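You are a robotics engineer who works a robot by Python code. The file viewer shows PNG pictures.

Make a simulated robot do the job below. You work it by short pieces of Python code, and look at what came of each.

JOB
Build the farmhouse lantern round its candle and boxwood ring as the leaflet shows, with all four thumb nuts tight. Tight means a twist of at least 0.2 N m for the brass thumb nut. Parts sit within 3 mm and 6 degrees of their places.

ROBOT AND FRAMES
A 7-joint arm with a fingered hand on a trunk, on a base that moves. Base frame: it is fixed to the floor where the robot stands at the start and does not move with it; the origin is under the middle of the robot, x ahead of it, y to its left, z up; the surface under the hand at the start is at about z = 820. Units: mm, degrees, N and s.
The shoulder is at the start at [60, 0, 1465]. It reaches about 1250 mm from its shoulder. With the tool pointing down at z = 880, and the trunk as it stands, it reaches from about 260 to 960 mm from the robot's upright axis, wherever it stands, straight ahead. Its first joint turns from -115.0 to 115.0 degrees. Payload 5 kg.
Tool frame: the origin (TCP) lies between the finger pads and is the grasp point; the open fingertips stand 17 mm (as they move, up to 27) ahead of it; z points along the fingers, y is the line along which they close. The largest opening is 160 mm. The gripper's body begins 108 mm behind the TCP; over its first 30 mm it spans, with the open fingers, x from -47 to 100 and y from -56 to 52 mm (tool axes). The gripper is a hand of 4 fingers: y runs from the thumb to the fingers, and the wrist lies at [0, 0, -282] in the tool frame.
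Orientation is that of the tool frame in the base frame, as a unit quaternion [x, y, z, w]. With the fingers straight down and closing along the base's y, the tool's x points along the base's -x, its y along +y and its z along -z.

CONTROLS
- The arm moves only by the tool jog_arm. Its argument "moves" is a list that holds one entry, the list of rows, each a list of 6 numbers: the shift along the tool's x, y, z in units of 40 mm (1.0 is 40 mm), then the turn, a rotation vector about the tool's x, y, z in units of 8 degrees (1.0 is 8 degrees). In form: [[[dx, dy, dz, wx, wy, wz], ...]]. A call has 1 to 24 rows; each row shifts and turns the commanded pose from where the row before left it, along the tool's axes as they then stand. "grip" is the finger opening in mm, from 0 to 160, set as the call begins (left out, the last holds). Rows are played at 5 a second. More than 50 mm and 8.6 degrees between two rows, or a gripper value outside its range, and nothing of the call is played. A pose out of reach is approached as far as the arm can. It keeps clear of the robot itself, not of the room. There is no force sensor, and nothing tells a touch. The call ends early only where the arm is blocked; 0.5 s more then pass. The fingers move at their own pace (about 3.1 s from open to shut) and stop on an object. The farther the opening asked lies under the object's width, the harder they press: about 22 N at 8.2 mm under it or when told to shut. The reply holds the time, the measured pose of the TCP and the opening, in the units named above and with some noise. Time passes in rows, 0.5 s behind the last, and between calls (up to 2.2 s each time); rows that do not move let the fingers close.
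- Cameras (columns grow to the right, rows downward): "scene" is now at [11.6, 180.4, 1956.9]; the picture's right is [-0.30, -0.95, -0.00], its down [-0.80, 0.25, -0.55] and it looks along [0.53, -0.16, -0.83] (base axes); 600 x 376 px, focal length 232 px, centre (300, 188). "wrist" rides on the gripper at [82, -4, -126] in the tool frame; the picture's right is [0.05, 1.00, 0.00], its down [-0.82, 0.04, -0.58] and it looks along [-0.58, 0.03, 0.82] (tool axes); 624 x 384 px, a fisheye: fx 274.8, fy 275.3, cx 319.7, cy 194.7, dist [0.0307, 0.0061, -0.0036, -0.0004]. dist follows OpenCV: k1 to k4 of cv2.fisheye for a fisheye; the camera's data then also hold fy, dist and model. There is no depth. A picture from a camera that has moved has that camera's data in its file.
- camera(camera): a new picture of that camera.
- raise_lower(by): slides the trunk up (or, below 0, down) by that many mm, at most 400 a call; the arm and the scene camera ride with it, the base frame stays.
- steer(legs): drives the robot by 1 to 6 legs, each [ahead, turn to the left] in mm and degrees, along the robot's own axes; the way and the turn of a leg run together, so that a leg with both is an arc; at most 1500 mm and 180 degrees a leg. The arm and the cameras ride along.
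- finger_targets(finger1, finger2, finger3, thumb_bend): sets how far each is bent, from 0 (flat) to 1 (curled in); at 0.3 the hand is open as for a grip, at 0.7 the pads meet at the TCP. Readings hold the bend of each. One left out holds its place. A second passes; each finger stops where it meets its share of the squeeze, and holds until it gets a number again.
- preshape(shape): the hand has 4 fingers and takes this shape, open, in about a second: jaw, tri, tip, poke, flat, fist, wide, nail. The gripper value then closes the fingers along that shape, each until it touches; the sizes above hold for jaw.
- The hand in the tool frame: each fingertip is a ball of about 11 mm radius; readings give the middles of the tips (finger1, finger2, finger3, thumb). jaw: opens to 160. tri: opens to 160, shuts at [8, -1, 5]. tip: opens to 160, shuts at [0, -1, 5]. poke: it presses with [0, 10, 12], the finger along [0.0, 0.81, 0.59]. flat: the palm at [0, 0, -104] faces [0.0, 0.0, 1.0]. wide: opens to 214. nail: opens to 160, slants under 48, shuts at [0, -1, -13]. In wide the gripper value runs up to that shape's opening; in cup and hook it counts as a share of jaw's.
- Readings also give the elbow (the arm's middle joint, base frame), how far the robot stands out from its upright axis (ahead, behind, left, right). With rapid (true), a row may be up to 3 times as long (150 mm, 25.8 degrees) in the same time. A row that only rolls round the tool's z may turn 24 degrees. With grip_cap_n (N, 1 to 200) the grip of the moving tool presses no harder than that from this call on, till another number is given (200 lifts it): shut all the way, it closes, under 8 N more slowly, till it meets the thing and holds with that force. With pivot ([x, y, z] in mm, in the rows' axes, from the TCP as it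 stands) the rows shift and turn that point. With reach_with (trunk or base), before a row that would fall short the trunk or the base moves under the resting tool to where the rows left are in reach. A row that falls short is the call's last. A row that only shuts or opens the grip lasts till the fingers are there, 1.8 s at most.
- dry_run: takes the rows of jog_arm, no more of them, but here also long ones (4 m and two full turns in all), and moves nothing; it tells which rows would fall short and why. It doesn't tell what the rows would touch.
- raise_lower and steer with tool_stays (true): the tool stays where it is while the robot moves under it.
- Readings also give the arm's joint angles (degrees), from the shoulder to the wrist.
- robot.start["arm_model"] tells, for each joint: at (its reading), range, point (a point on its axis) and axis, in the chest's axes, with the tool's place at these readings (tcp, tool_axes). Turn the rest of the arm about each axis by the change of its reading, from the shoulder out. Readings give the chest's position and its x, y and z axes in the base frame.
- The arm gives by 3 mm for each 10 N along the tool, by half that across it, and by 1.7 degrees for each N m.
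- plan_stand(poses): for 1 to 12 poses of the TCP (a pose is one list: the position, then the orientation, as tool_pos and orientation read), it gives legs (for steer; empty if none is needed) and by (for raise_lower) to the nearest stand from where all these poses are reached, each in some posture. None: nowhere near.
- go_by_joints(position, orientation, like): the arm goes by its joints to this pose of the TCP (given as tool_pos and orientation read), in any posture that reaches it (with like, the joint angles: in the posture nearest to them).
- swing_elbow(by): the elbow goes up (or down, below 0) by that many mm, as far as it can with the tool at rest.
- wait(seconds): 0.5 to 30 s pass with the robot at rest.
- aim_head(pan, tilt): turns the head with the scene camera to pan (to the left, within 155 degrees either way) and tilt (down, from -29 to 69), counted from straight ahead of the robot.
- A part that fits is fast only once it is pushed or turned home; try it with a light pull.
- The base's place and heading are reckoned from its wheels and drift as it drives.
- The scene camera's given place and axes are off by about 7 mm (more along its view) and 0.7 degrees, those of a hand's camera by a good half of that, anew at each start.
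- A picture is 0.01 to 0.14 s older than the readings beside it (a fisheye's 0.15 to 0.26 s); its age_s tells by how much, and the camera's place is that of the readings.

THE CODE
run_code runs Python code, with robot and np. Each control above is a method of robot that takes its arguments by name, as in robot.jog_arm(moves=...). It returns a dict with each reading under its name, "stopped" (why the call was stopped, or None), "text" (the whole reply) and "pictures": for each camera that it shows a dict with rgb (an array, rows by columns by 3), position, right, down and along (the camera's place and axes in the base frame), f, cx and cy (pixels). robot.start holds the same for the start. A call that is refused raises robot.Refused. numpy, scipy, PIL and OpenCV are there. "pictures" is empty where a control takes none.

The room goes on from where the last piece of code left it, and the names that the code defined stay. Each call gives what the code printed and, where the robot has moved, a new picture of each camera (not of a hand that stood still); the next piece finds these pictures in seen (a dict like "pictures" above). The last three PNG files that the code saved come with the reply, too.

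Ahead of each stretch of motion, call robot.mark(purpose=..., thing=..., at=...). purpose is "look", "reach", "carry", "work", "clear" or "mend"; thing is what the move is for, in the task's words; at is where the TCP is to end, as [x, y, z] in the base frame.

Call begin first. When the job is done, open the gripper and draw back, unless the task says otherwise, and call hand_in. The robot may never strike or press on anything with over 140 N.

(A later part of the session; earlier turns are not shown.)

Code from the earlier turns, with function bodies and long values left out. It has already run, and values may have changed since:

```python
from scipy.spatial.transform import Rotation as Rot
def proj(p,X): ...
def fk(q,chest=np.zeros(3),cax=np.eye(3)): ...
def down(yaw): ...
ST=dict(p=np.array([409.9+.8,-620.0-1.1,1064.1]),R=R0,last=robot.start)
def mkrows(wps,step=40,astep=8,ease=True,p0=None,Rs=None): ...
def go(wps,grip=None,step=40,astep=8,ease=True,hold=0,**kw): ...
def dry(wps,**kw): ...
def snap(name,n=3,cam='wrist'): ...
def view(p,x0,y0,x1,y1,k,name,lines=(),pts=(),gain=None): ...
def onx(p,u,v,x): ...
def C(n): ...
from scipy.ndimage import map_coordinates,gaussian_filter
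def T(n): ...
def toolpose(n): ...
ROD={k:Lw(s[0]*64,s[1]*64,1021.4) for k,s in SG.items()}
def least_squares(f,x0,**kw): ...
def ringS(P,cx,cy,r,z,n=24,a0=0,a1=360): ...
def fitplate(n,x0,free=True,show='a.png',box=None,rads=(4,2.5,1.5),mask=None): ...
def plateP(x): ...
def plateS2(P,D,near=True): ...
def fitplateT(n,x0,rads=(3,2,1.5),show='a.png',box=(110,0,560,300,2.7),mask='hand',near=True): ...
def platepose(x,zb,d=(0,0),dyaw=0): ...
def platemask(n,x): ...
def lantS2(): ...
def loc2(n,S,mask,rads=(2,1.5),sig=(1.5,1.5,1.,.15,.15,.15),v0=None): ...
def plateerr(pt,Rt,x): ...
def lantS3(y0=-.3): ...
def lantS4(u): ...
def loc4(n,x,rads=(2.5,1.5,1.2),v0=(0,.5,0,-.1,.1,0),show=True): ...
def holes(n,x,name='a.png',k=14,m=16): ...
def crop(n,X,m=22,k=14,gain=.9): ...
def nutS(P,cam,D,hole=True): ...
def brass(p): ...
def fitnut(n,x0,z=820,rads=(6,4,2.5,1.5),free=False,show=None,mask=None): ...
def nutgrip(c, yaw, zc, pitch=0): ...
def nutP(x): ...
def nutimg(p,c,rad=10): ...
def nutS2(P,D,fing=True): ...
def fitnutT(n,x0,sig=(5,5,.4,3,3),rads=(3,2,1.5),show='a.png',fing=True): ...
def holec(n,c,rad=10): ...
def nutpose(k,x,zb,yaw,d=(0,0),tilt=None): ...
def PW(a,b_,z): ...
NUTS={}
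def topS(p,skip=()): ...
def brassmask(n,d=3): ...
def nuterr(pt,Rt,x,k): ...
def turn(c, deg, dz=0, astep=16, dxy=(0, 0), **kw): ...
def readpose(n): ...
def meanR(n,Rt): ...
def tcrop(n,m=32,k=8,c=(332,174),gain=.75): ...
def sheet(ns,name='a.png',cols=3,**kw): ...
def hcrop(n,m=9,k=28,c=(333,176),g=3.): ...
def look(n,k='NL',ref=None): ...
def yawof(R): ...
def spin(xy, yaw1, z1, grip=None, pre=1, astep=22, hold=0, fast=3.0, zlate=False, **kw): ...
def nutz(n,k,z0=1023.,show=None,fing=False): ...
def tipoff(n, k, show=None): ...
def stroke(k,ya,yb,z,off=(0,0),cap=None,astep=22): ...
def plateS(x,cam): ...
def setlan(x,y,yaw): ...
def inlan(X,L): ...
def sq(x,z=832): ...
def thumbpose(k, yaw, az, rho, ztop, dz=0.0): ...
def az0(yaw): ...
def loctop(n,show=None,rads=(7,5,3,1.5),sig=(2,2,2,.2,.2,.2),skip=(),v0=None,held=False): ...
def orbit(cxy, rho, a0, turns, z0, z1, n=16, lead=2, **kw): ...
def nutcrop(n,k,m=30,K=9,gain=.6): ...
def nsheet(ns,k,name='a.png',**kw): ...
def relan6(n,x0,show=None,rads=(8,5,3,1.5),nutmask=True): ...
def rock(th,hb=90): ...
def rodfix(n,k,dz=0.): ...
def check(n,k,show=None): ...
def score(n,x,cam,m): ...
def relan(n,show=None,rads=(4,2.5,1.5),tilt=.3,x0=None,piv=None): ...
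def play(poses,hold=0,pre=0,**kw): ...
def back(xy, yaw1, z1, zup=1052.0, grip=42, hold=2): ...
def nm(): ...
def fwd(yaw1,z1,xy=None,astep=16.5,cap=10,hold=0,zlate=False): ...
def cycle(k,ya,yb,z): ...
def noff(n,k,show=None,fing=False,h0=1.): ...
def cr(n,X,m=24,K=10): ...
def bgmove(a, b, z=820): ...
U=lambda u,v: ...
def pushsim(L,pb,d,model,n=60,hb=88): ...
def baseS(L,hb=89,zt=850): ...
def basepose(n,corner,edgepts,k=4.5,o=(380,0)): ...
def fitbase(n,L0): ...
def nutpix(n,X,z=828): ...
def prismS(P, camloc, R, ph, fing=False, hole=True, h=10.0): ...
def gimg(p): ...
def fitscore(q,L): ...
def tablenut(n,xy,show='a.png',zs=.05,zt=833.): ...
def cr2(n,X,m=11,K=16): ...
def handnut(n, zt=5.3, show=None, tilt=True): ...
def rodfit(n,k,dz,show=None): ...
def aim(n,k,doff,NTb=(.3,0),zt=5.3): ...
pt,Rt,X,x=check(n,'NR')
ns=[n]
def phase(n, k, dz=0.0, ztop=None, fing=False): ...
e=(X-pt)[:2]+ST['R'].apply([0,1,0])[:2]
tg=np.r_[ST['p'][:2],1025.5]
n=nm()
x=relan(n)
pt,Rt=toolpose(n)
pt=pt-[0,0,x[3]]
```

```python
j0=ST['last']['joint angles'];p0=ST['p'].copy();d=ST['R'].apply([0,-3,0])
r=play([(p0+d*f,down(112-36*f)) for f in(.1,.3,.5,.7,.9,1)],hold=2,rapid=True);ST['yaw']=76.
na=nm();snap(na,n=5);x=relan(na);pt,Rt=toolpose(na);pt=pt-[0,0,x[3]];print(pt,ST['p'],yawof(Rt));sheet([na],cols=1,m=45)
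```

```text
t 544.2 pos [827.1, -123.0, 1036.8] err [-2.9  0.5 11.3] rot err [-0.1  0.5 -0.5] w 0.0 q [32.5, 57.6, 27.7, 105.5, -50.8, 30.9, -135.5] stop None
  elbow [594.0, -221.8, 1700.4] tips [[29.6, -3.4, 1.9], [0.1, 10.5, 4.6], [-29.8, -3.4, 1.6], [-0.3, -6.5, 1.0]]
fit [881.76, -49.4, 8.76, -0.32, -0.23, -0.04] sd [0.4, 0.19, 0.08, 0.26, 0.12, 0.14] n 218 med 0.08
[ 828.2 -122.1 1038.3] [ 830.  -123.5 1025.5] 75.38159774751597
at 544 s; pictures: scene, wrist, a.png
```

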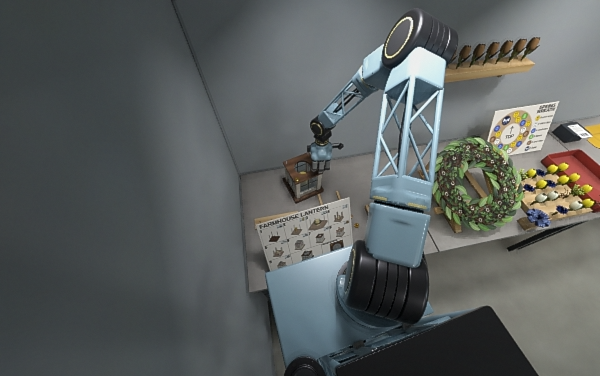

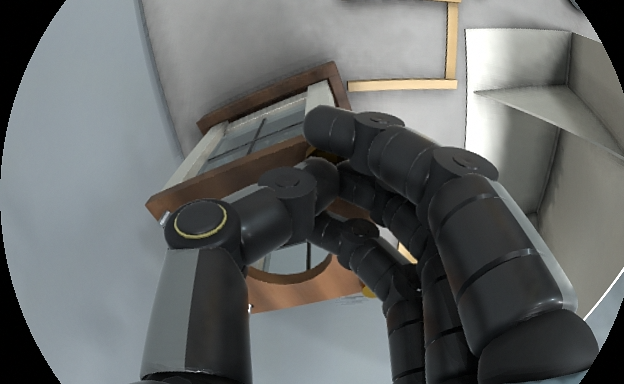

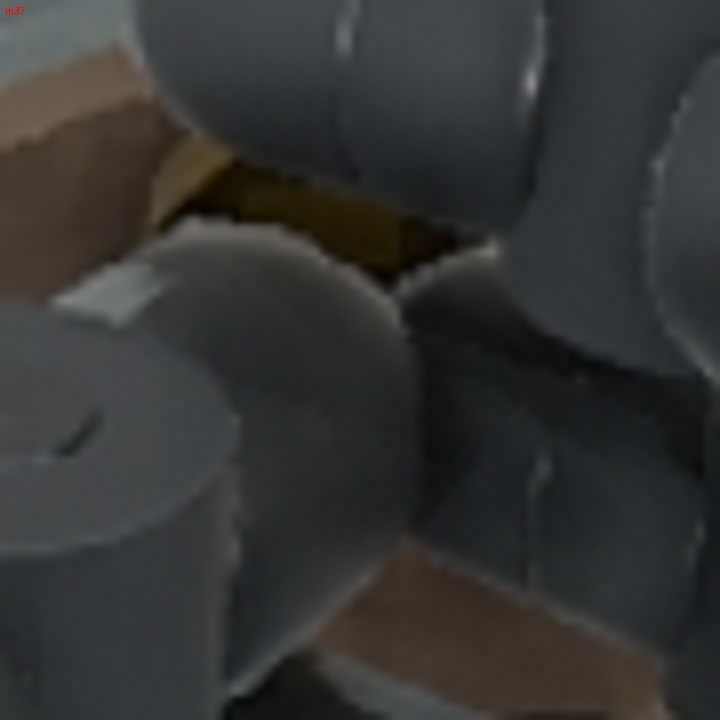

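```python
robot.mark(purpose='clear',thing='brass thumb nut',at=[float(v) for v in np.r_[ST['p'][:2],1046]])
play([(ST['p']+[0,0,d],ST['R']) for d in(7,14,21)],hold=1)
nb=nm();snap(nb,n=5);bgmove(na,nb)
r=robot.preshape(shape='tip')
play([],pre=1,grip=40)
n=nm();pt,Rt,X,x=check(n,'NR');noff(n,'NR',show='a.png');phase(n,'NR',x[3])
```

```text
t 545.4 pos [830.1, -121.9, 1045.3] err [ 0.1  1.6 -1.2] rot err [-0.2  0.  -0.7] w 0.0 q [32.7, 56.5, 28.0, 106.2, -50.7, 30.7, -135.3] stop None
  elbow [589.5, -219.7, 1710.5] tips [[29.6, -3.4, 1.9], [0.1, 10.9, 7.0], [-29.8, -3.4, 1.6], [-0.3, -6.5, 1.0]]
m37 m38 move [2.306, 0.898, 9.068, -0.368, -0.471, -0.132] sd [0.064, 0.062, 0.022, 0.016, 0.013, 0.003] 12187
t 549.4 pos [828.4, -121.1, 1043.8] err [-1.6  2.4 -2.7] rot err [-0.2  0.  -0.7] w 40.9 q [32.6, 56.5, 27.9, 106.2, -50.7, 30.6, -135.2] stop None
  elbow [589.5, -219.7, 1710.5] tips [[30.4, 124.9, -15.1], [-0.1, 28.4, 5.7], [-30.9, 124.2, -14.2], [-0.3, -33.6, 3.9]]
fit [880.46, -48.57, 9.1, -0.96, 0.07, -0.07] sd [0.05, 0.07, 0.04, 0.12, 0.07, 0.06] n 379 med 0.14
  lantern [880.5 -48.6   9.1] change [-1.6  2.   0.3]
  hand z 1045.95 (cmd 1046.50) rod in tool [ 3.3  1.9 24.6] rod-model [-0.4 -1.6] contrast 89
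  tip-hole px [ 0.6 -0.3] hole rows (np.float64(6.375), np.float64(17.125)) tip rows (np.float64(6.375), np.float64(16.0))
  m39 tip over nut 0.75  R 13.01  phase(world) 20.5  (lantern) 11.4  side 0.22
  m39 phase 18.3 amp 0.08 res 0.07
at 549 s; pictures: scene, wrist, a.png
```

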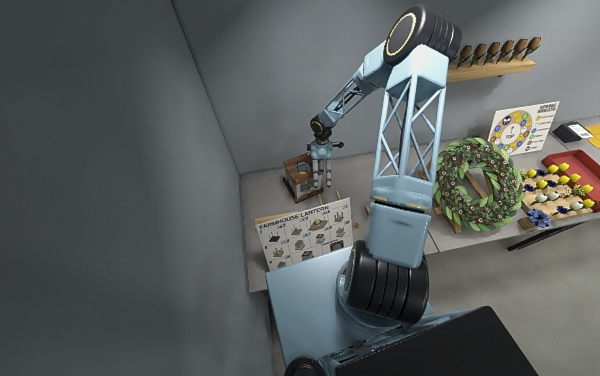

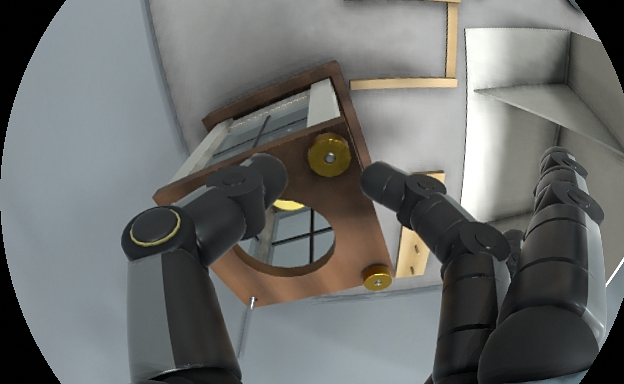

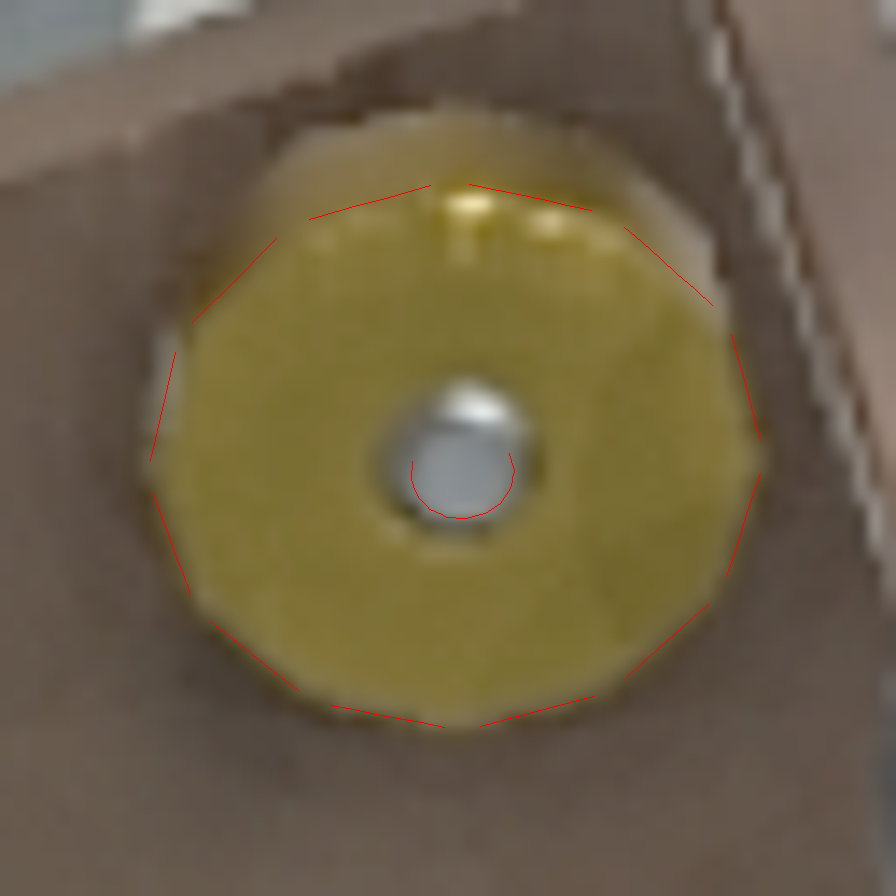

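```python
e=(ROD['NR']-pt)[:2];tg=np.r_[ST['p'][:2]+e,1028.6];print(e)
robot.mark(purpose='work',thing='brass thumb nut',at=[float(v) for v in tg])
go([(tg,None)],step=8)
play([],pre=1,hold=1,grip=12,grip_cap_n=8)
n=nm();pt,Rt,X,x=check(n,'NR');phase(n,'NR',x[3],fing=True);sheet([n],cols=1,m=45)
```

```text
[-2.3 -1.2]
t 550.6 pos [827.4, -124.1, 1027.1] err [-0.3  0.6 -1.5] rot err [-0.2  0.  -0.7] w 41.2 q [31.9, 58.0, 26.7, 105.8, -51.7, 29.3, -134.5] stop None
t 552.1 pos [827.0, -123.9, 1027.0] err [-0.7  0.8 -1.6] rot err [-0.2  0.  -0.7] w 21.5 q [31.9, 58.0, 26.6, 105.8, -51.8, 29.2, -134.5] stop None
  elbow [599.9, -220.4, 1697.6] tips [[30.0, 105.4, -0.9], [-0.6, 19.8, 5.9], [-30.0, 107.5, -2.7], [-1.0, -21.6, 2.3]]
fit [879.54, -47.98, 9.09, 0.1, 0.1, -0.03] sd [0.05, 0.08, 0.04, 0.12, 0.06, 0.07] n 342 med 0.11
  lantern [879.5 -48.    9.1] change [-0.9  0.6 -0. ]
  hand z 1027.62 (cmd 1028.60) rod in tool [1.4 0.4 6.2] rod-model [-0.2 -1.7] contrast 107
  tip-hole px [ 0.6 -0.2] hole rows (np.float64(6.125), np.float64(17.125)) tip rows (np.float64(6.5), np.float64(16.0))
  m40 phase 18.2 amp 0.08 res 0.05
at 552 s; pictures: scene, wrist, a.png
```

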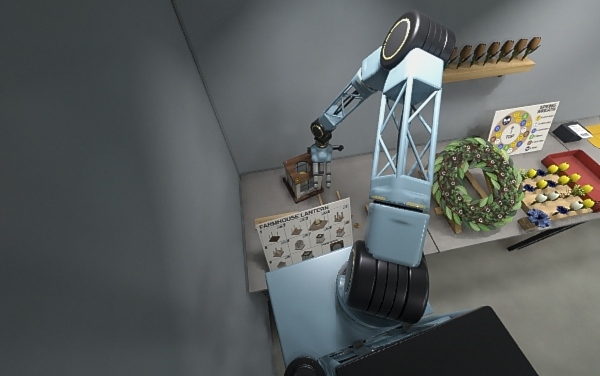

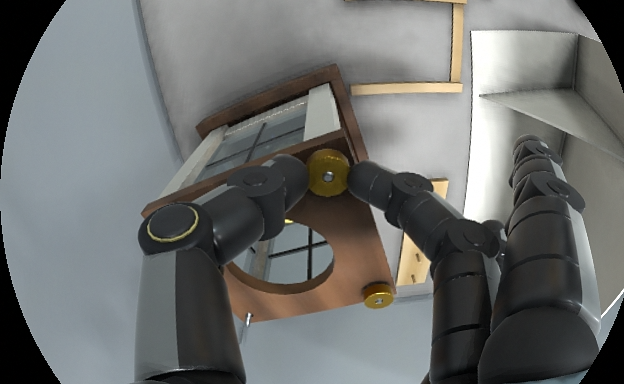

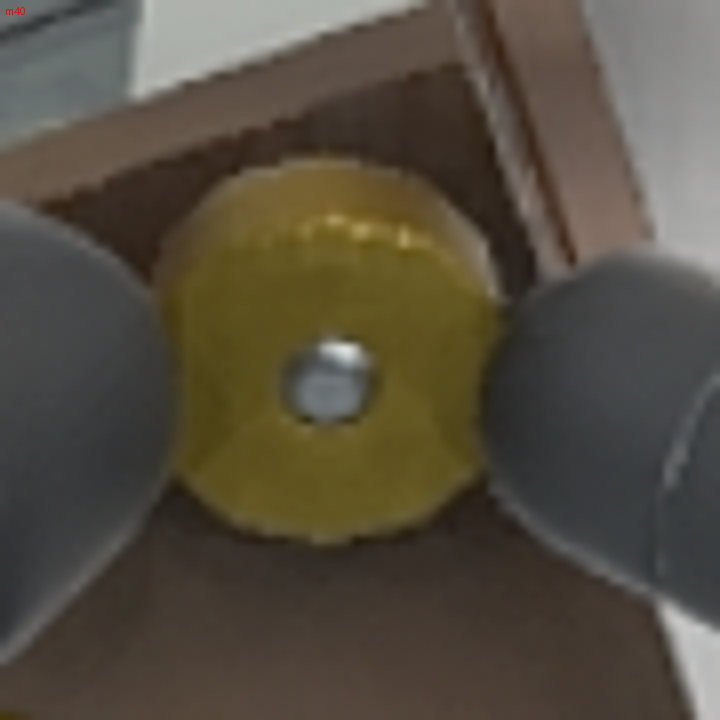

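```python
p2=np.r_[ST['p'][:2],1026.3]
robot.mark(purpose='work',thing='brass thumb nut',at=[float(v) for v in p2])
play([(p2,down(a)) for a in(76,72,64,56,48,43)],pre=1,hold=2,grip=0,grip_cap_n=200,rapid=True);ST['yaw']=43.
na=nm();pt,Rt,X,x=check(na,'NR');phase(na,'NR',x[3],fing=True);sheet([na],cols=1,m=45)
```

```text
t 554.1 pos [827.8, -124.1, 1025.7] err [ 0.1  0.6 -0.6] rot err [ 0.1  0.1 -0.5] w 21.6 q [27.1, 56.3, 20.2, 105.6, -41.6, 25.8, -109.3] stop None
  elbow [606.6, -184.7, 1708.0] tips [[30.3, 96.2, 3.6], [-0.5, 19.8, 5.9], [-29.5, 95.2, 4.2], [0.3, -20.5, 3.2]]
fit [879.63, -48.97, 8.69, 0.16, 0.42, 0.15] sd [0.07, 0.09, 0.04, 0.12, 0.05, 0.06] n 323 med 0.11
  lantern [879.6 -49.    8.7] change [ 0.1 -1.  -0.4]
  hand z 1027.34 (cmd 1026.30) rod in tool [ 1.7 -0.1  5.9] rod-model [-0.2 -1.7] contrast 121
  tip-hole px [ 0.3 -0.3] hole rows (np.float64(7.0), np.float64(18.0)) tip rows (np.float64(7.5), np.float64(17.25))
  m41 phase 15.1 amp 0.15 res 0.06
at 554 s; pictures: scene, wrist, a.png
```

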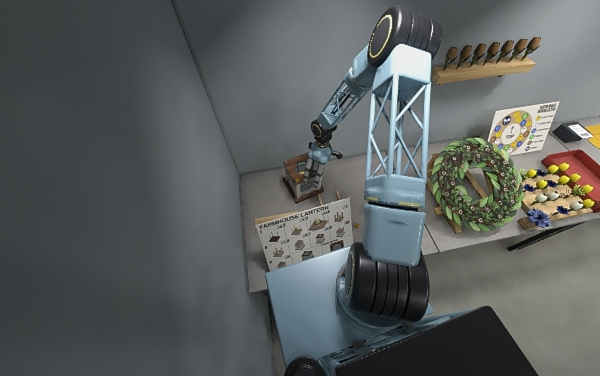

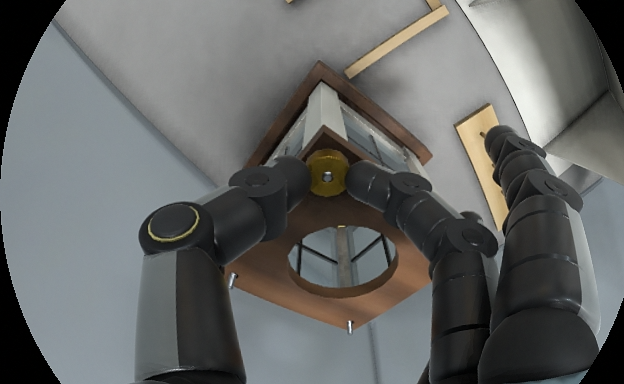

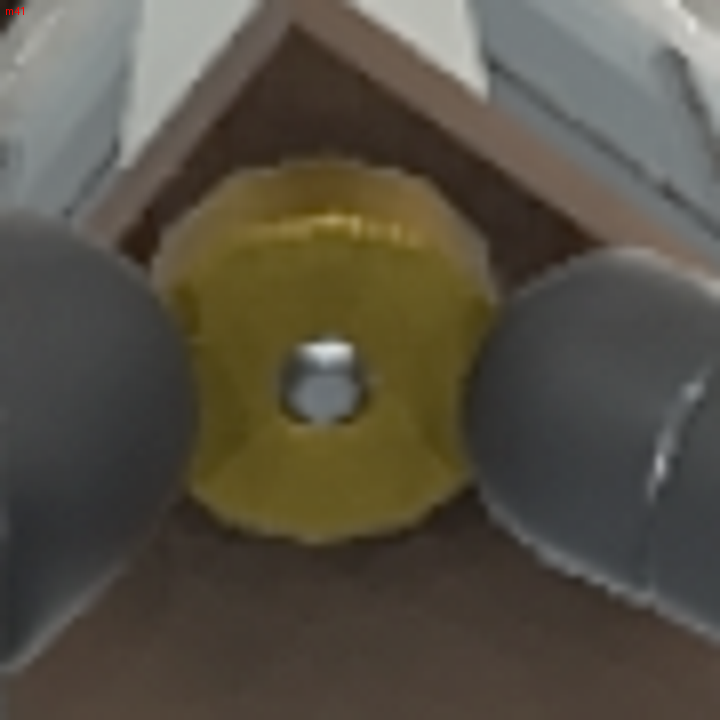

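```python
p2=np.r_[ST['p'][:2]+ST['R'].apply([.6,0,0])[:2],1026.3]
robot.mark(purpose='work',thing='brass thumb nut',at=[float(v) for v in p2])
play([(p2,down(a)) for a in np.r_[np.arange(39,-54,-8),-54]],hold=2,rapid=True);ST['yaw']=-54.
na=nm();pt,Rt,X,x=check(na,'NR');phase(na,'NR',x[3],fing=True);sheet([na],cols=1,m=45)
```

```text
t 557.6 pos [830.8, -122.4, 1032.9] err [3.5 2.7 6.6] rot err [-0.2 -0.4 -0.4] w 17.9 q [12.7, 53.4, 1.9, 105.8, -4.8, 20.5, -42.8] stop None
  elbow [626.5, -90.4, 1730.9] tips [[30.0, 99.3, 3.2], [-0.3, 12.9, 3.7], [-30.0, 97.6, 2.7], [1.1, -14.5, -0.2]]
fit [881.01, -49.42, 9.0, -0.05, 0.06, -0.17] sd [0.03, 0.06, 0.04, 0.09, 0.07, 0.06] n 345 med 0.09
  lantern [881.  -49.4   9. ] change [ 1.4 -0.5  0.3]
  hand z 1033.00 (cmd 1026.30) rod in tool [ 2.9 -2.4 11.6] rod-model [ 0.2 -0. ] contrast 31
  tip-hole px [ 2.5 -1.9] hole rows (np.float64(9.75), np.float64(24.375)) tip rows (np.float64(10.25), np.float64(19.625))
  m42 phase 26.8 amp 0.25 res 0.10
at 558 s; pictures: scene, wrist, a.png
```

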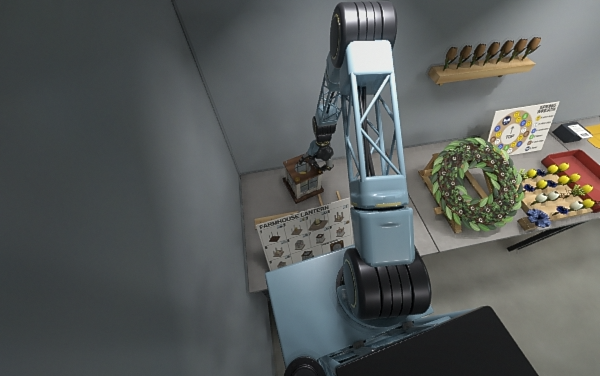

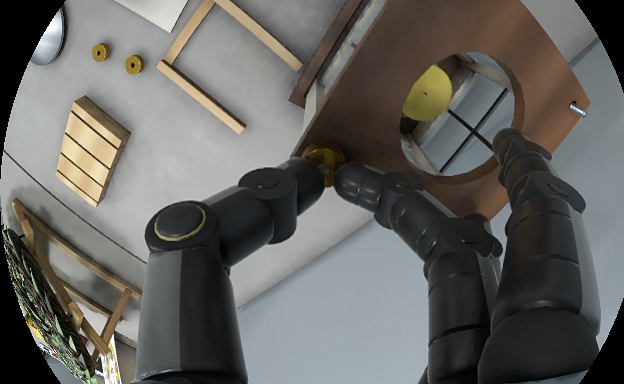

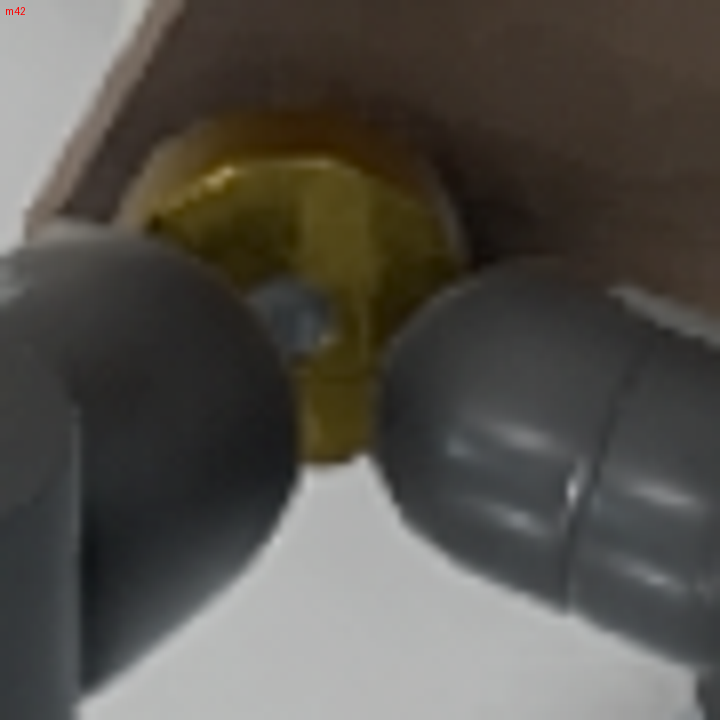

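```python
p0=ST['p'].copy();p2=np.r_[p0[:2]+ST['R'].apply([1.5,-1.5,0])[:2],1022.3]
robot.mark(purpose='work',thing='brass thumb nut',at=[float(v) for v in np.r_[p2[:2],1032]])
r=play([((p0+p2)/2,down(-55)),(p2,down(-60)),(p2,down(-66)),(p2,down(-70))],hold=2,rapid=True);ST['yaw']=-70.
na=nm();snap(na,n=5);x=relan(na);print(toolpose(na)[0]-[0,0,x[3]]);sheet([na],cols=1,m=45,name='b.png')
robot.mark(purpose='clear',thing='brass thumb nut',at=[float(v) for v in np.r_[ST['p'][:2],1045]])
play([(ST['p']+[0,0,d],ST['R']) for d in(8,16,23)],grip=42,hold=2)
nb=nm();pt,Rt,X,x=check(nb,'NR');noff(nb,'NR',show='a.png');phase(nb,'NR',x[3]);bgmove(na,nb)
```

```text
t 559.0 pos [829.3, -123.1, 1032.2] err [4.1 1.6 9.9] rot err [-0.4 -0.8  0.2] w 18.0 q [10.4, 53.3, -1.0, 106.1, 1.6, 19.9, -32.7] stop None
  elbow [627.7, -81.5, 1731.0] tips [[29.6, 95.1, 4.7], [0.0, 13.4, 4.4], [-30.4, 94.1, 3.2], [1.1, -14.5, -0.2]]
fit [879.71, -49.77, 9.12, 1.32, 0.06, -0.03] sd [0.03, 0.05, 0.06, 0.1, 0.07, 0.07] n 297 med 0.17
[ 830.  -124.4 1032.5]
t 560.1 pos [823.9, -123.9, 1043.4] err [-1.3  0.8 -1.9] rot err [-0.2 -0.1 -0.7] w 42.1 q [10.5, 51.9, -1.0, 107.0, 1.8, 21.0, -32.2] stop None
  elbow [621.8, -77.9, 1737.0] tips [[30.6, 123.7, -13.5], [-0.1, 32.0, 6.2], [-29.7, 123.9, -13.9], [0.2, -33.8, 4.2]]
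fit [880.12, -51.13, 9.08, -0.2, 0.21, -0.27] sd [0.03, 0.06, 0.04, 0.1, 0.06, 0.07] n 402 med 0.17
  lantern [880.1 -51.1   9.1] change [-0.9 -1.7  0.1]
  hand z 1044.04 (cmd 1045.30) rod in tool [ 0.1  2.1 22.6] rod-model [-0.4 -0.3] contrast 81
  tip-hole px [-0.7  0.3] hole rows (np.float64(8.75), np.float64(18.625)) tip rows (np.float64(9.625), np.float64(17.875))
  m44 tip over nut 0.61  R 12.89  phase(world) 12.4  (lantern) 3.3  side -0.18
  m44 phase 13.3 amp 0.13 res 0.11
m43 m44 move [-5.789, 1.524, 10.778, -0.091, 0.614, -0.797] sd [0.028, 0.024, 0.045, 0.007, 0.006, 0.003] 13418
at 560 s; pictures: scene, wrist, b.png, a.png
```

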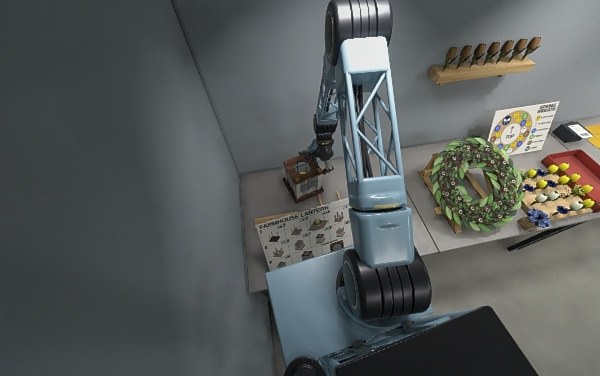

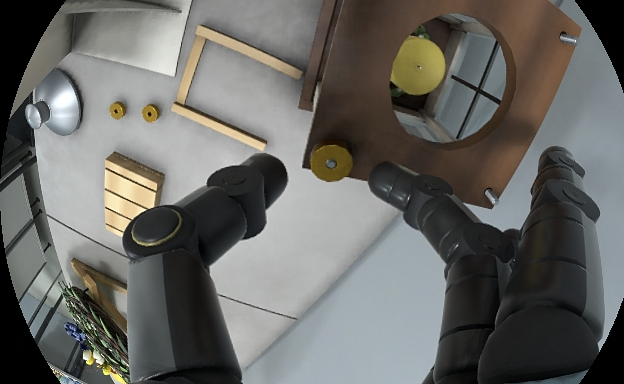

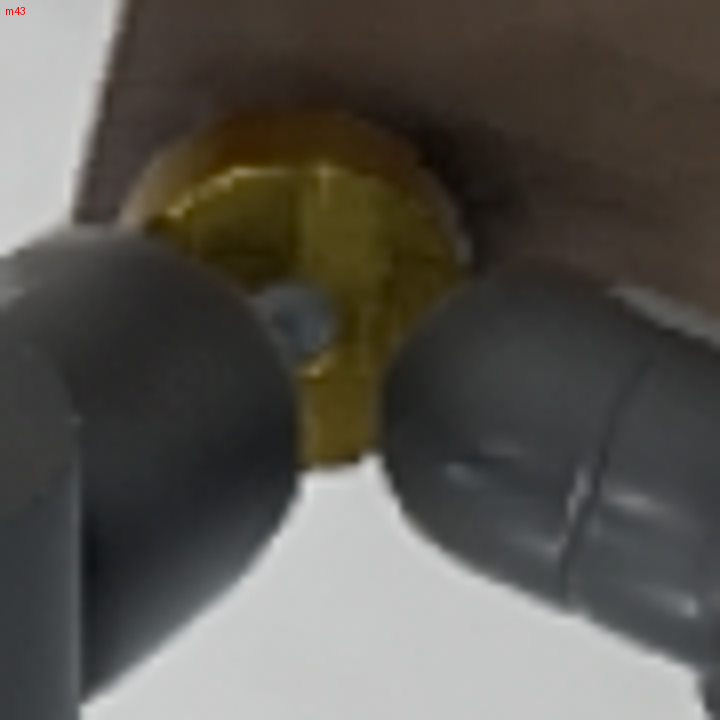

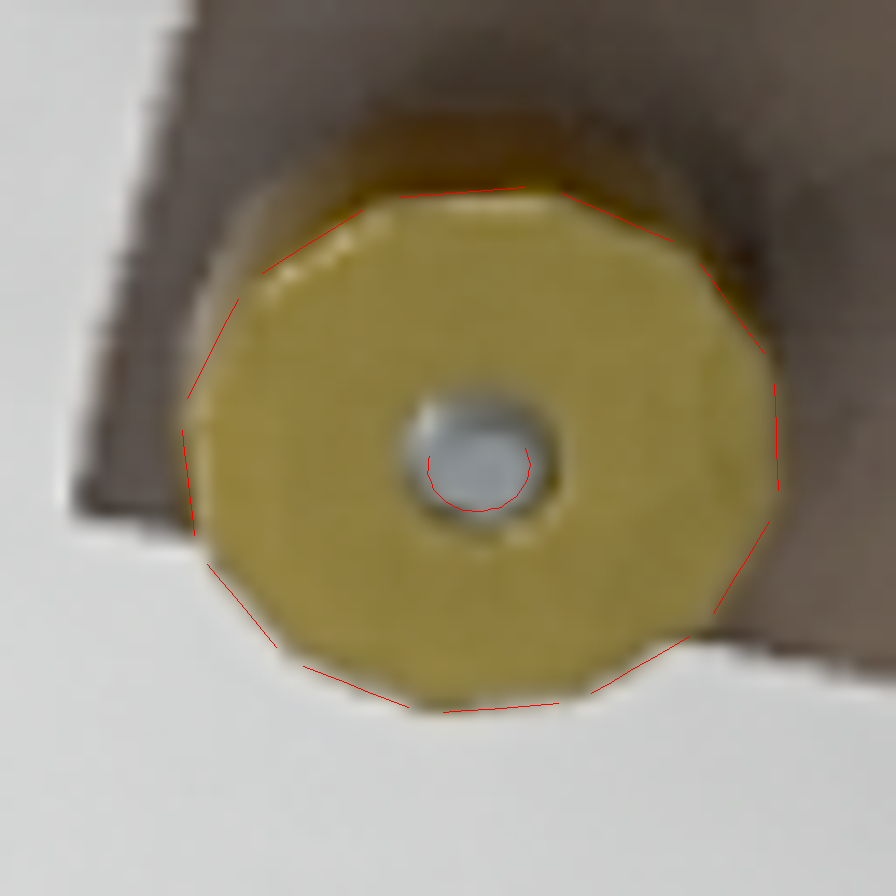

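```python
NUTS['NR']=1010.4
for nme,n in(('a','m24'),('b','m41')):
    view(T(n),330,90,624,384,4,nme+'.png',gain=.5)
view(T('m27'),330,90,624,384,4,'c.png',gain=.5)
print(T('m24')['position'],ROD)
```

```text
[  76.8   -8.9 -119.1] {'NL': array([ 806.8,    2. , 1021.4]), 'NR': array([ 827. , -124.4, 1021.4]), 'FL': array([ 933.2,   22.2, 1021.4]), 'FR': array([ 953.4, -104.2, 1021.4])}
at 560 s; pictures: a.png, b.png, c.png
```

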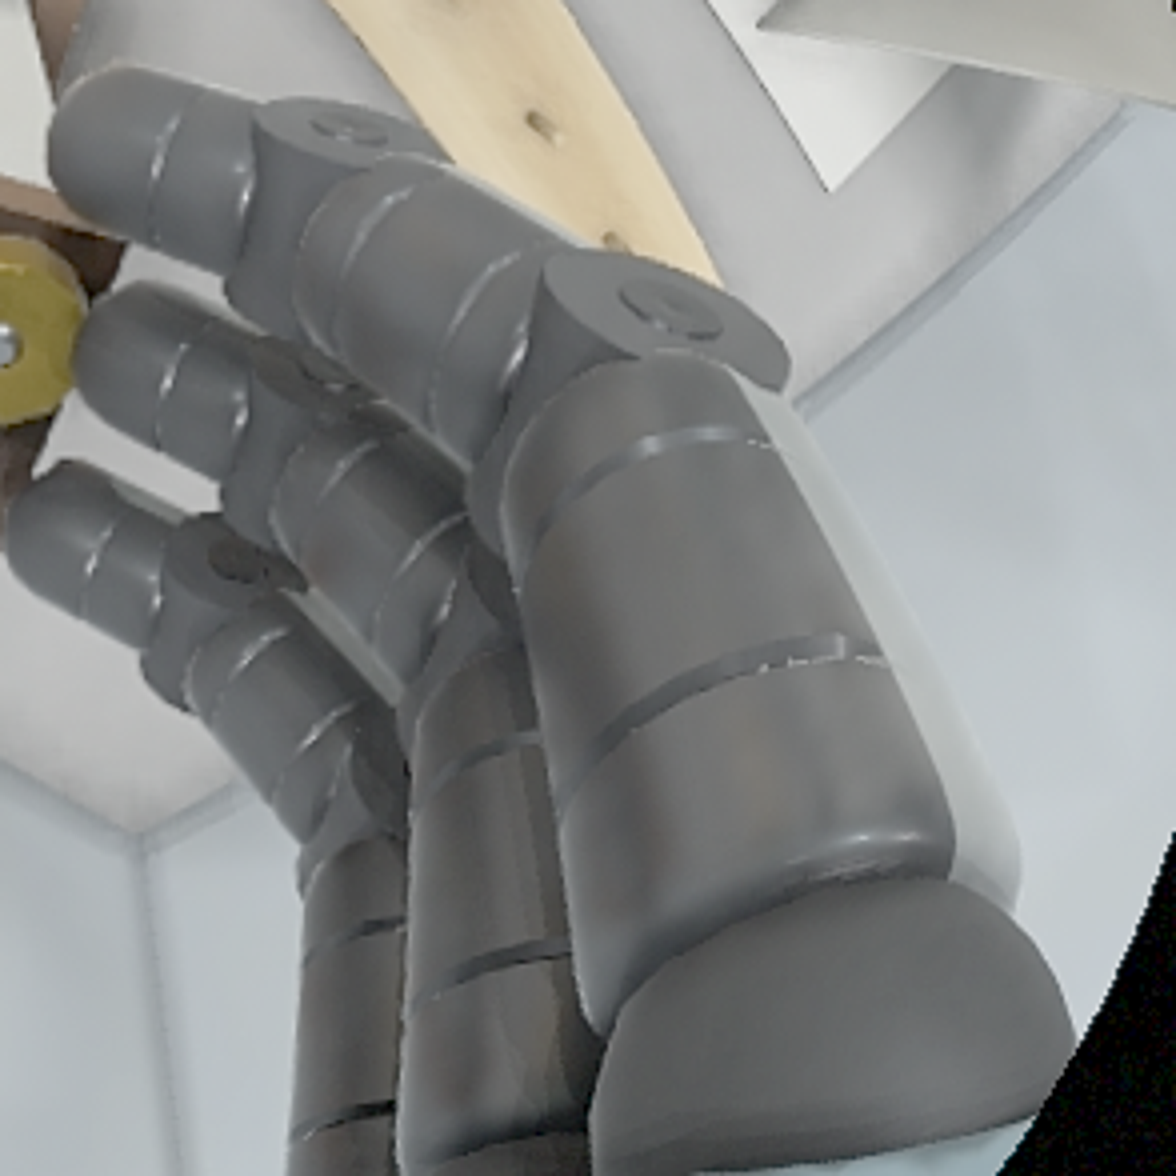

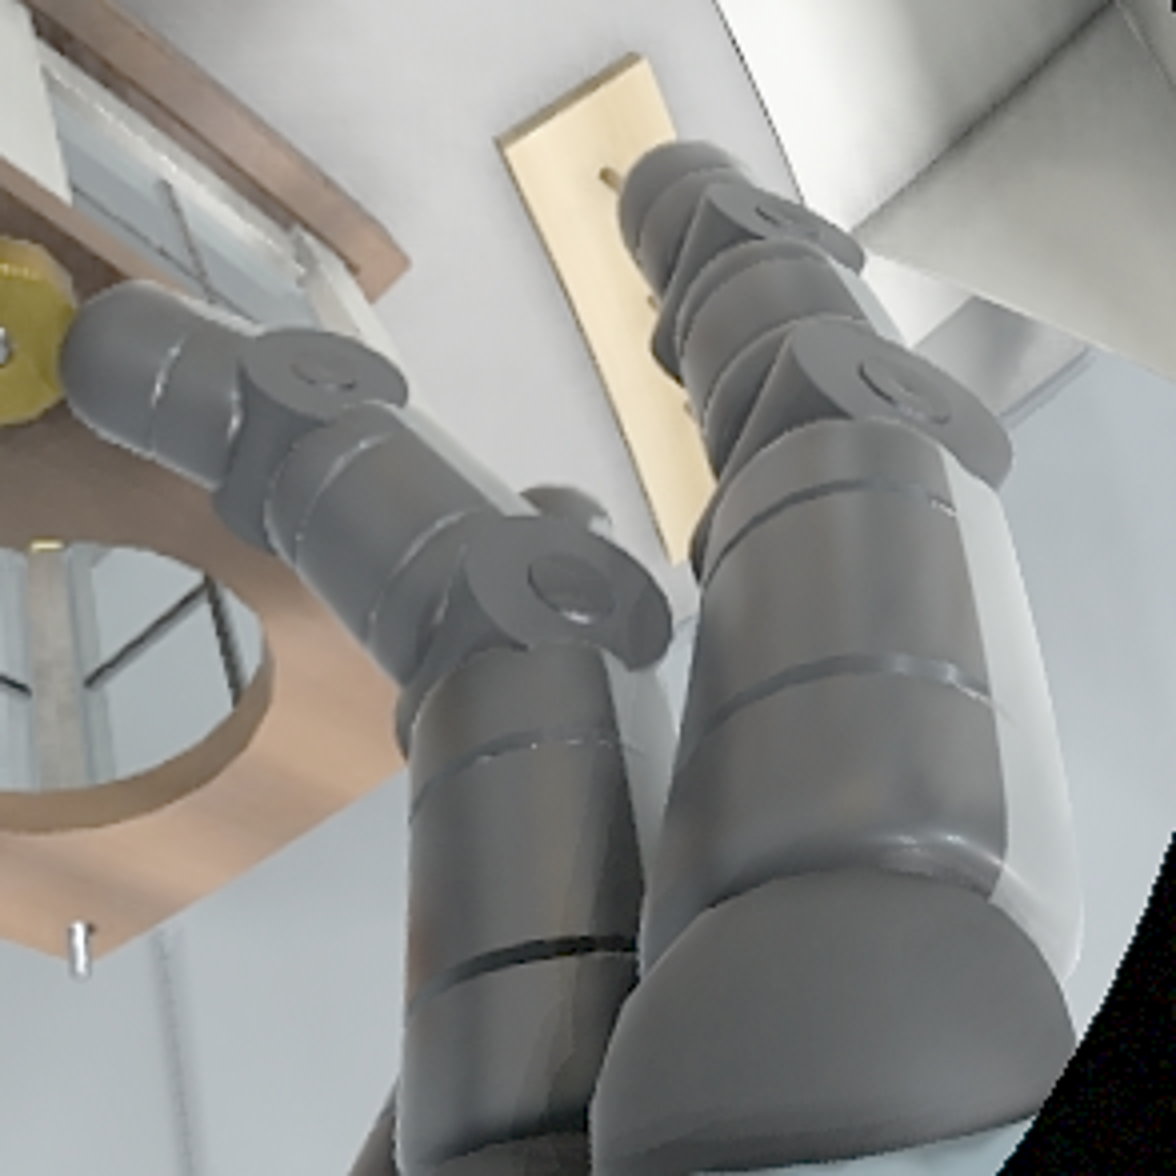

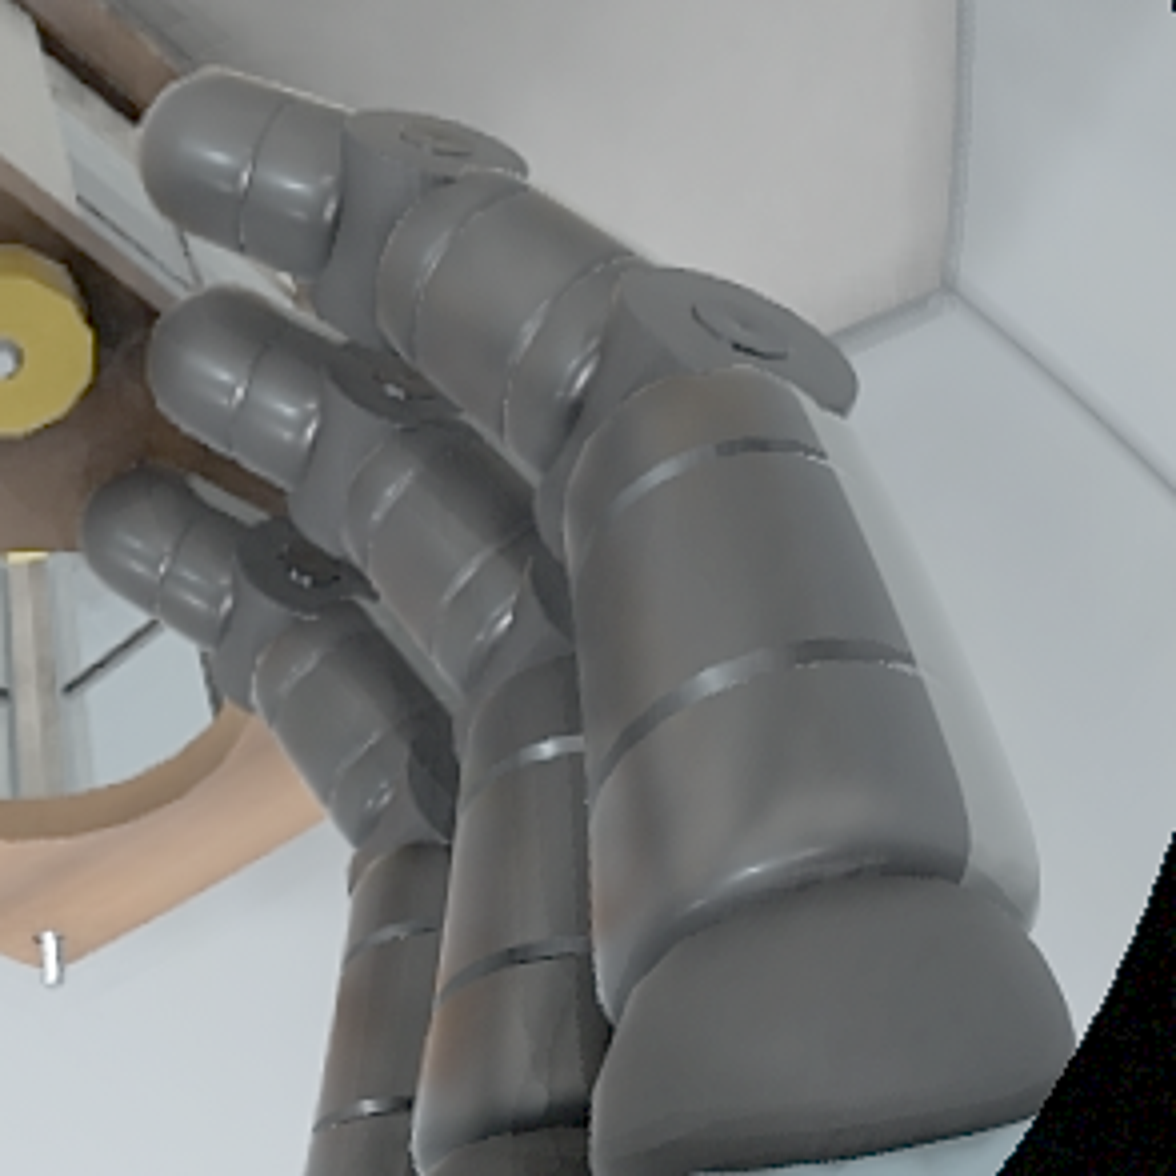

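```python
q=T('m27');U=lambda u,v:(u/4+330-.4,v/4+90-.4)
for dx in(10,12,14):
    print(dx,'DIP',[onx(q,*U(*uv),x_+dx).round(1).tolist() for uv,x_ in(((436,141),30),((400,378),0),((305,568),-30))])
    print('   PIP hub',onx(q,*U(742,330),30+dx).round(1),'outer42',onx(q,*U(858,385),30+dx).round(1),'outer pinch',onx(T('m24'),*U(790,360),30+dx).round(1),'f2 pinch hub',onx(T('m41'),*U(573,585),dx).round(1),'outer',onx(T('m41'),*U(672,620),dx).round(1))
view(T('m27'),90,120,330,384,4,'a.png',gain=.5)
```

```text
10 DIP [[40.0, 47.1, -8.6], [10.0, 49.6, -11.0], [-20.0, 43.9, -12.7]]
   PIP hub [ 40.   62.7 -48. ] outer42 [ 40.   71.4 -56. ] outer pinch [ 40.   65.2 -52.7] f2 pinch hub [ 10.   56.4 -48.2] outer [ 10.   66.2 -53.6]
12 DIP [[42.0, 44.0, -14.6], [12.0, 47.9, -14.2], [-18.0, 42.8, -14.9]]
   PIP hub [ 42.   58.8 -51.9] outer42 [ 42.   67.1 -59.4] outer pinch [ 42.   61.2 -56.3] f2 pinch hub [ 12.   54.4 -50.3] outer [ 12.   64.  -55.6]
14 DIP [[44.0, 41.0, -20.6], [14.0, 46.1, -17.4], [-16.0, 41.7, -17.1]]
   PIP hub [ 44.   54.9 -55.7] outer42 [ 44.   62.7 -62.8] outer pinch [ 44.   57.1 -59.9] f2 pinch hub [ 14.   52.5 -52.5] outer [ 14.   61.7 -57.5]
at 560 s; pictures: a.png
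```

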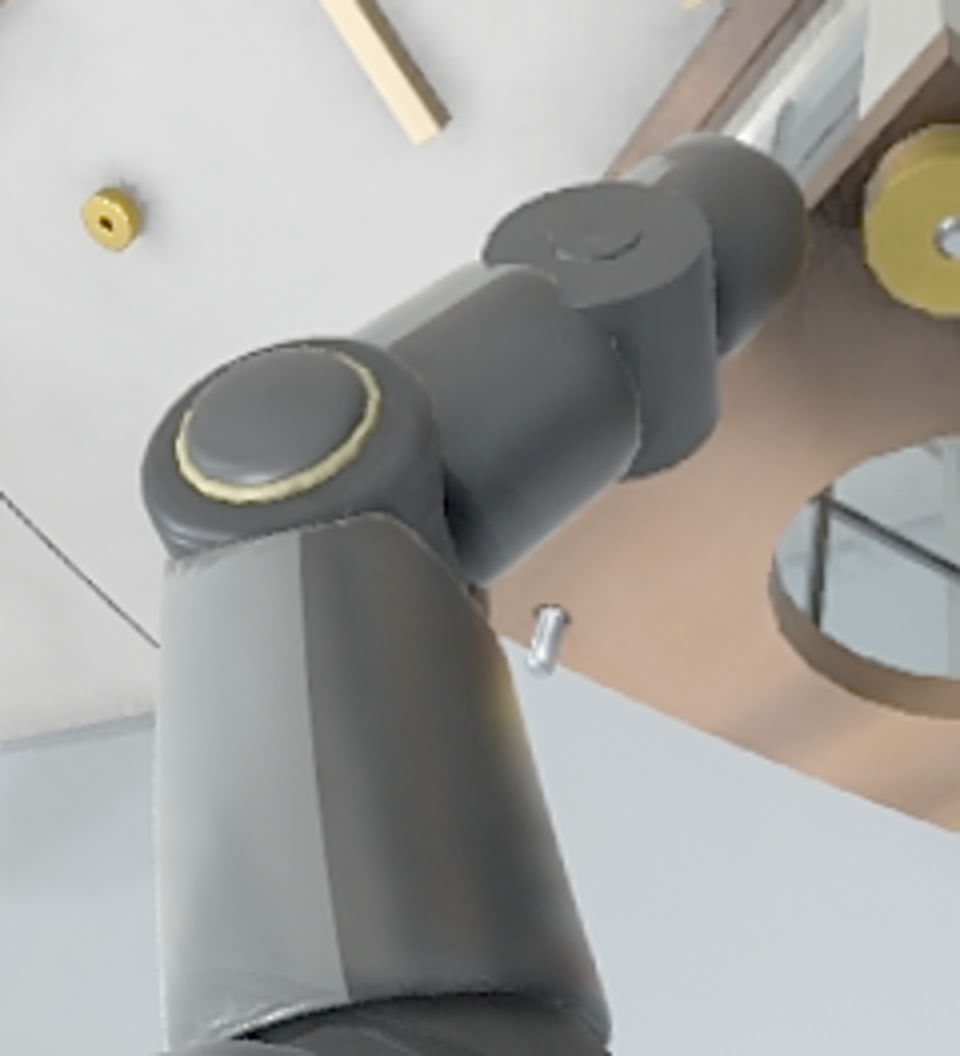

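```python
N4=np.array([612.3,-232.4]);N3=np.array([553.8,-244.1])
wps=[(np.r_[800,-190,1062],down(-40)),(np.r_[700,-280,1020],down(40)),(np.r_[625,-275,930],down(86)),(np.r_[N4+[0,-16],874],down(90))]
dry([(ST['p']+[0,-4,14],None)]+wps+[(np.r_[N4,837],down(95))])
```

```text
every row is in reach
fingertips at the last pose, as now bent (base frame): [[489.0, -268.0, 850.0], [579.0, -231.0, 830.0], [485.0, -208.0, 850.0], [645.0, -226.0, 832.0]]
at 560 s; pictures: scene, wrist
```

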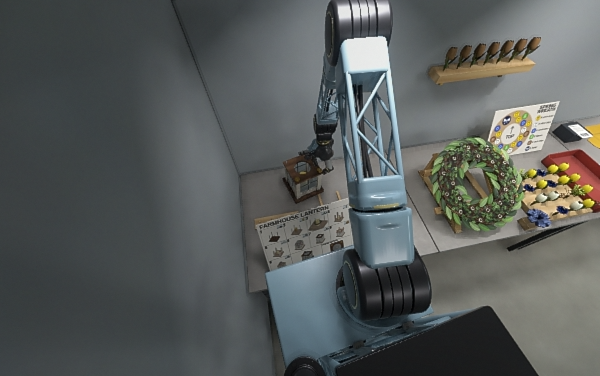

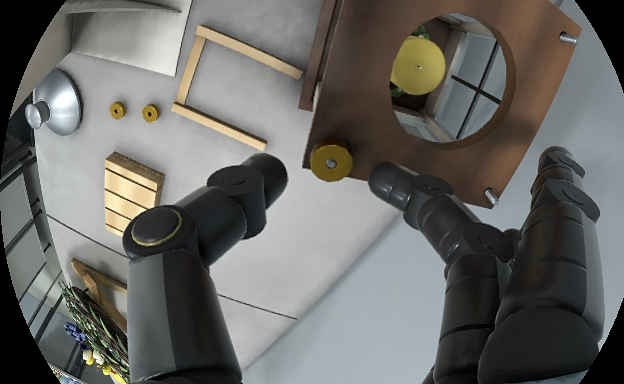

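```python
print(ST['last']['joint angles'],ST['last']['chest position'])
def ik(pos,R,q0,w=None):
    ch=np.array(ST['last']['chest position']);q0=np.array(q0,float)
    def f(q):
        p,M,_=fk(q,ch);return np.r_[p-pos,Rot.from_matrix(M@R.as_matrix().T).as_rotvec(degrees=True)*5,(q-q0)*.01]
    return least_squares(f,q0).x
q=np.array(ST['last']['joint angles']);rows,poses=mkrows(wps+[(np.r_[N4,837],down(95))],30,8)
for i,(p_,R_) in enumerate(poses):
    q=ik(p_,R_,q)
    if i%4==0 or i==len(poses)-1:print(p_.round(0),q.round(0),[a.round(0).tolist() for a in fk(q,np.array(ST['last']['chest position']))[2][3:6]])
```

```text
[10.5, 51.9, -1.0, 107.0, 1.8, 21.0, -32.2] [149.6, -0.5, 1466.7]
[ 823. -132. 1047.] [ 12.  52.  -0. 107.   0.  21. -35.] [[619.0, -88.0, 1742.0], [711.0, -107.0, 1620.0], [823.0, -132.0, 1329.0]]
[ 796. -194. 1060.] [ 23.  50.   6. 109. -13.  22. -60.] [[588.0, -159.0, 1754.0], [680.0, -180.0, 1633.0], [796.0, -194.0, 1342.0]]
[ 756. -229. 1044.] [ 32.  51.  12. 112. -28.  20. -83.] [[566.0, -214.0, 1747.0], [651.0, -232.0, 1621.0], [756.0, -229.0, 1325.0]]
[ 717. -265. 1027.] [  41.   53.   16.  114.  -42.   19. -107.] [[538.0, -266.0, 1736.0], [619.0, -282.0, 1606.0], [717.0, -265.0, 1309.0]]
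[ 670. -278.  984.] [  43.   56.   14.  117.  -59.   14. -126.] [[536.0, -294.0, 1709.0], [602.0, -306.0, 1571.0], [670.0, -278.0, 1266.0]]
[ 622. -269.  917.] [  28.   62.   -5.  119.  -70.   -5. -137.] [[616.0, -222.0, 1659.0], [643.0, -252.0, 1511.0], [622.0, -269.0, 1199.0]]
[ 612. -232.  837.] [  14.   74.  -16.  116.  -58.  -18. -147.] [[683.0, -131.0, 1565.0], [688.0, -174.0, 1417.0], [612.0, -232.0, 1119.0]]
at 560 s; pictures: none, as the robot has not moved
```

```python
robot.mark(purpose='reach',thing='brass thumb nut',at=[float(v) for v in np.r_[N4,837]])
go([(ST['p']+[0,-4,14],None)],step=14,ease=False)
r=robot.preshape(shape='jaw')
go(wps,grip=36,step=28,astep=8,hold=2);ST['yaw']=90.
snap('k12',n=6);x,pt,Rt=tablenut('k12',N4,zt=832.5);x3,_,_=tablenut('k12',N3,zt=832.5,show=None);print(ST['p'],ST['last']['elbow'])
s=snap('k12s',n=6,cam='scene');view(s,300,140,420,260,8,'b.png',gain=.8)
```

```text
t 560.9 pos [823.7, -128.1, 1056.1] err [-1.5  0.6 -3.2] rot err [-0.2 -0.  -0.7] w 41.4 q [10.8, 50.6, -1.0, 107.2, 1.7, 22.1, -32.4] stop None
t 567.6 pos [609.0, -244.2, 873.3] err [-3.3  4.2 -0.7] rot err [ 0.1  0.1 -0.6] w 35.5 q [16.7, 69.1, -14.8, 119.0, -62.4, -15.7, -140.0] stop None
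  nut [611.51, -230.95, -0.48, 832.48] flats at yaw 14.5 in tool [-13.0, -1.8, 40.34] hand [609.65, -244.11, 872.77]
  nut [559.69, -217.2, -38.59, 832.5] flats at yaw 6.4 in tool [-26.28, 50.15, 40.45] hand [609.65, -244.11, 872.77]
[ 612.3 -248.4  874. ] [667.0, -149.0, 1606.1]
at 568 s; pictures: scene, wrist, a.png, b.png
```

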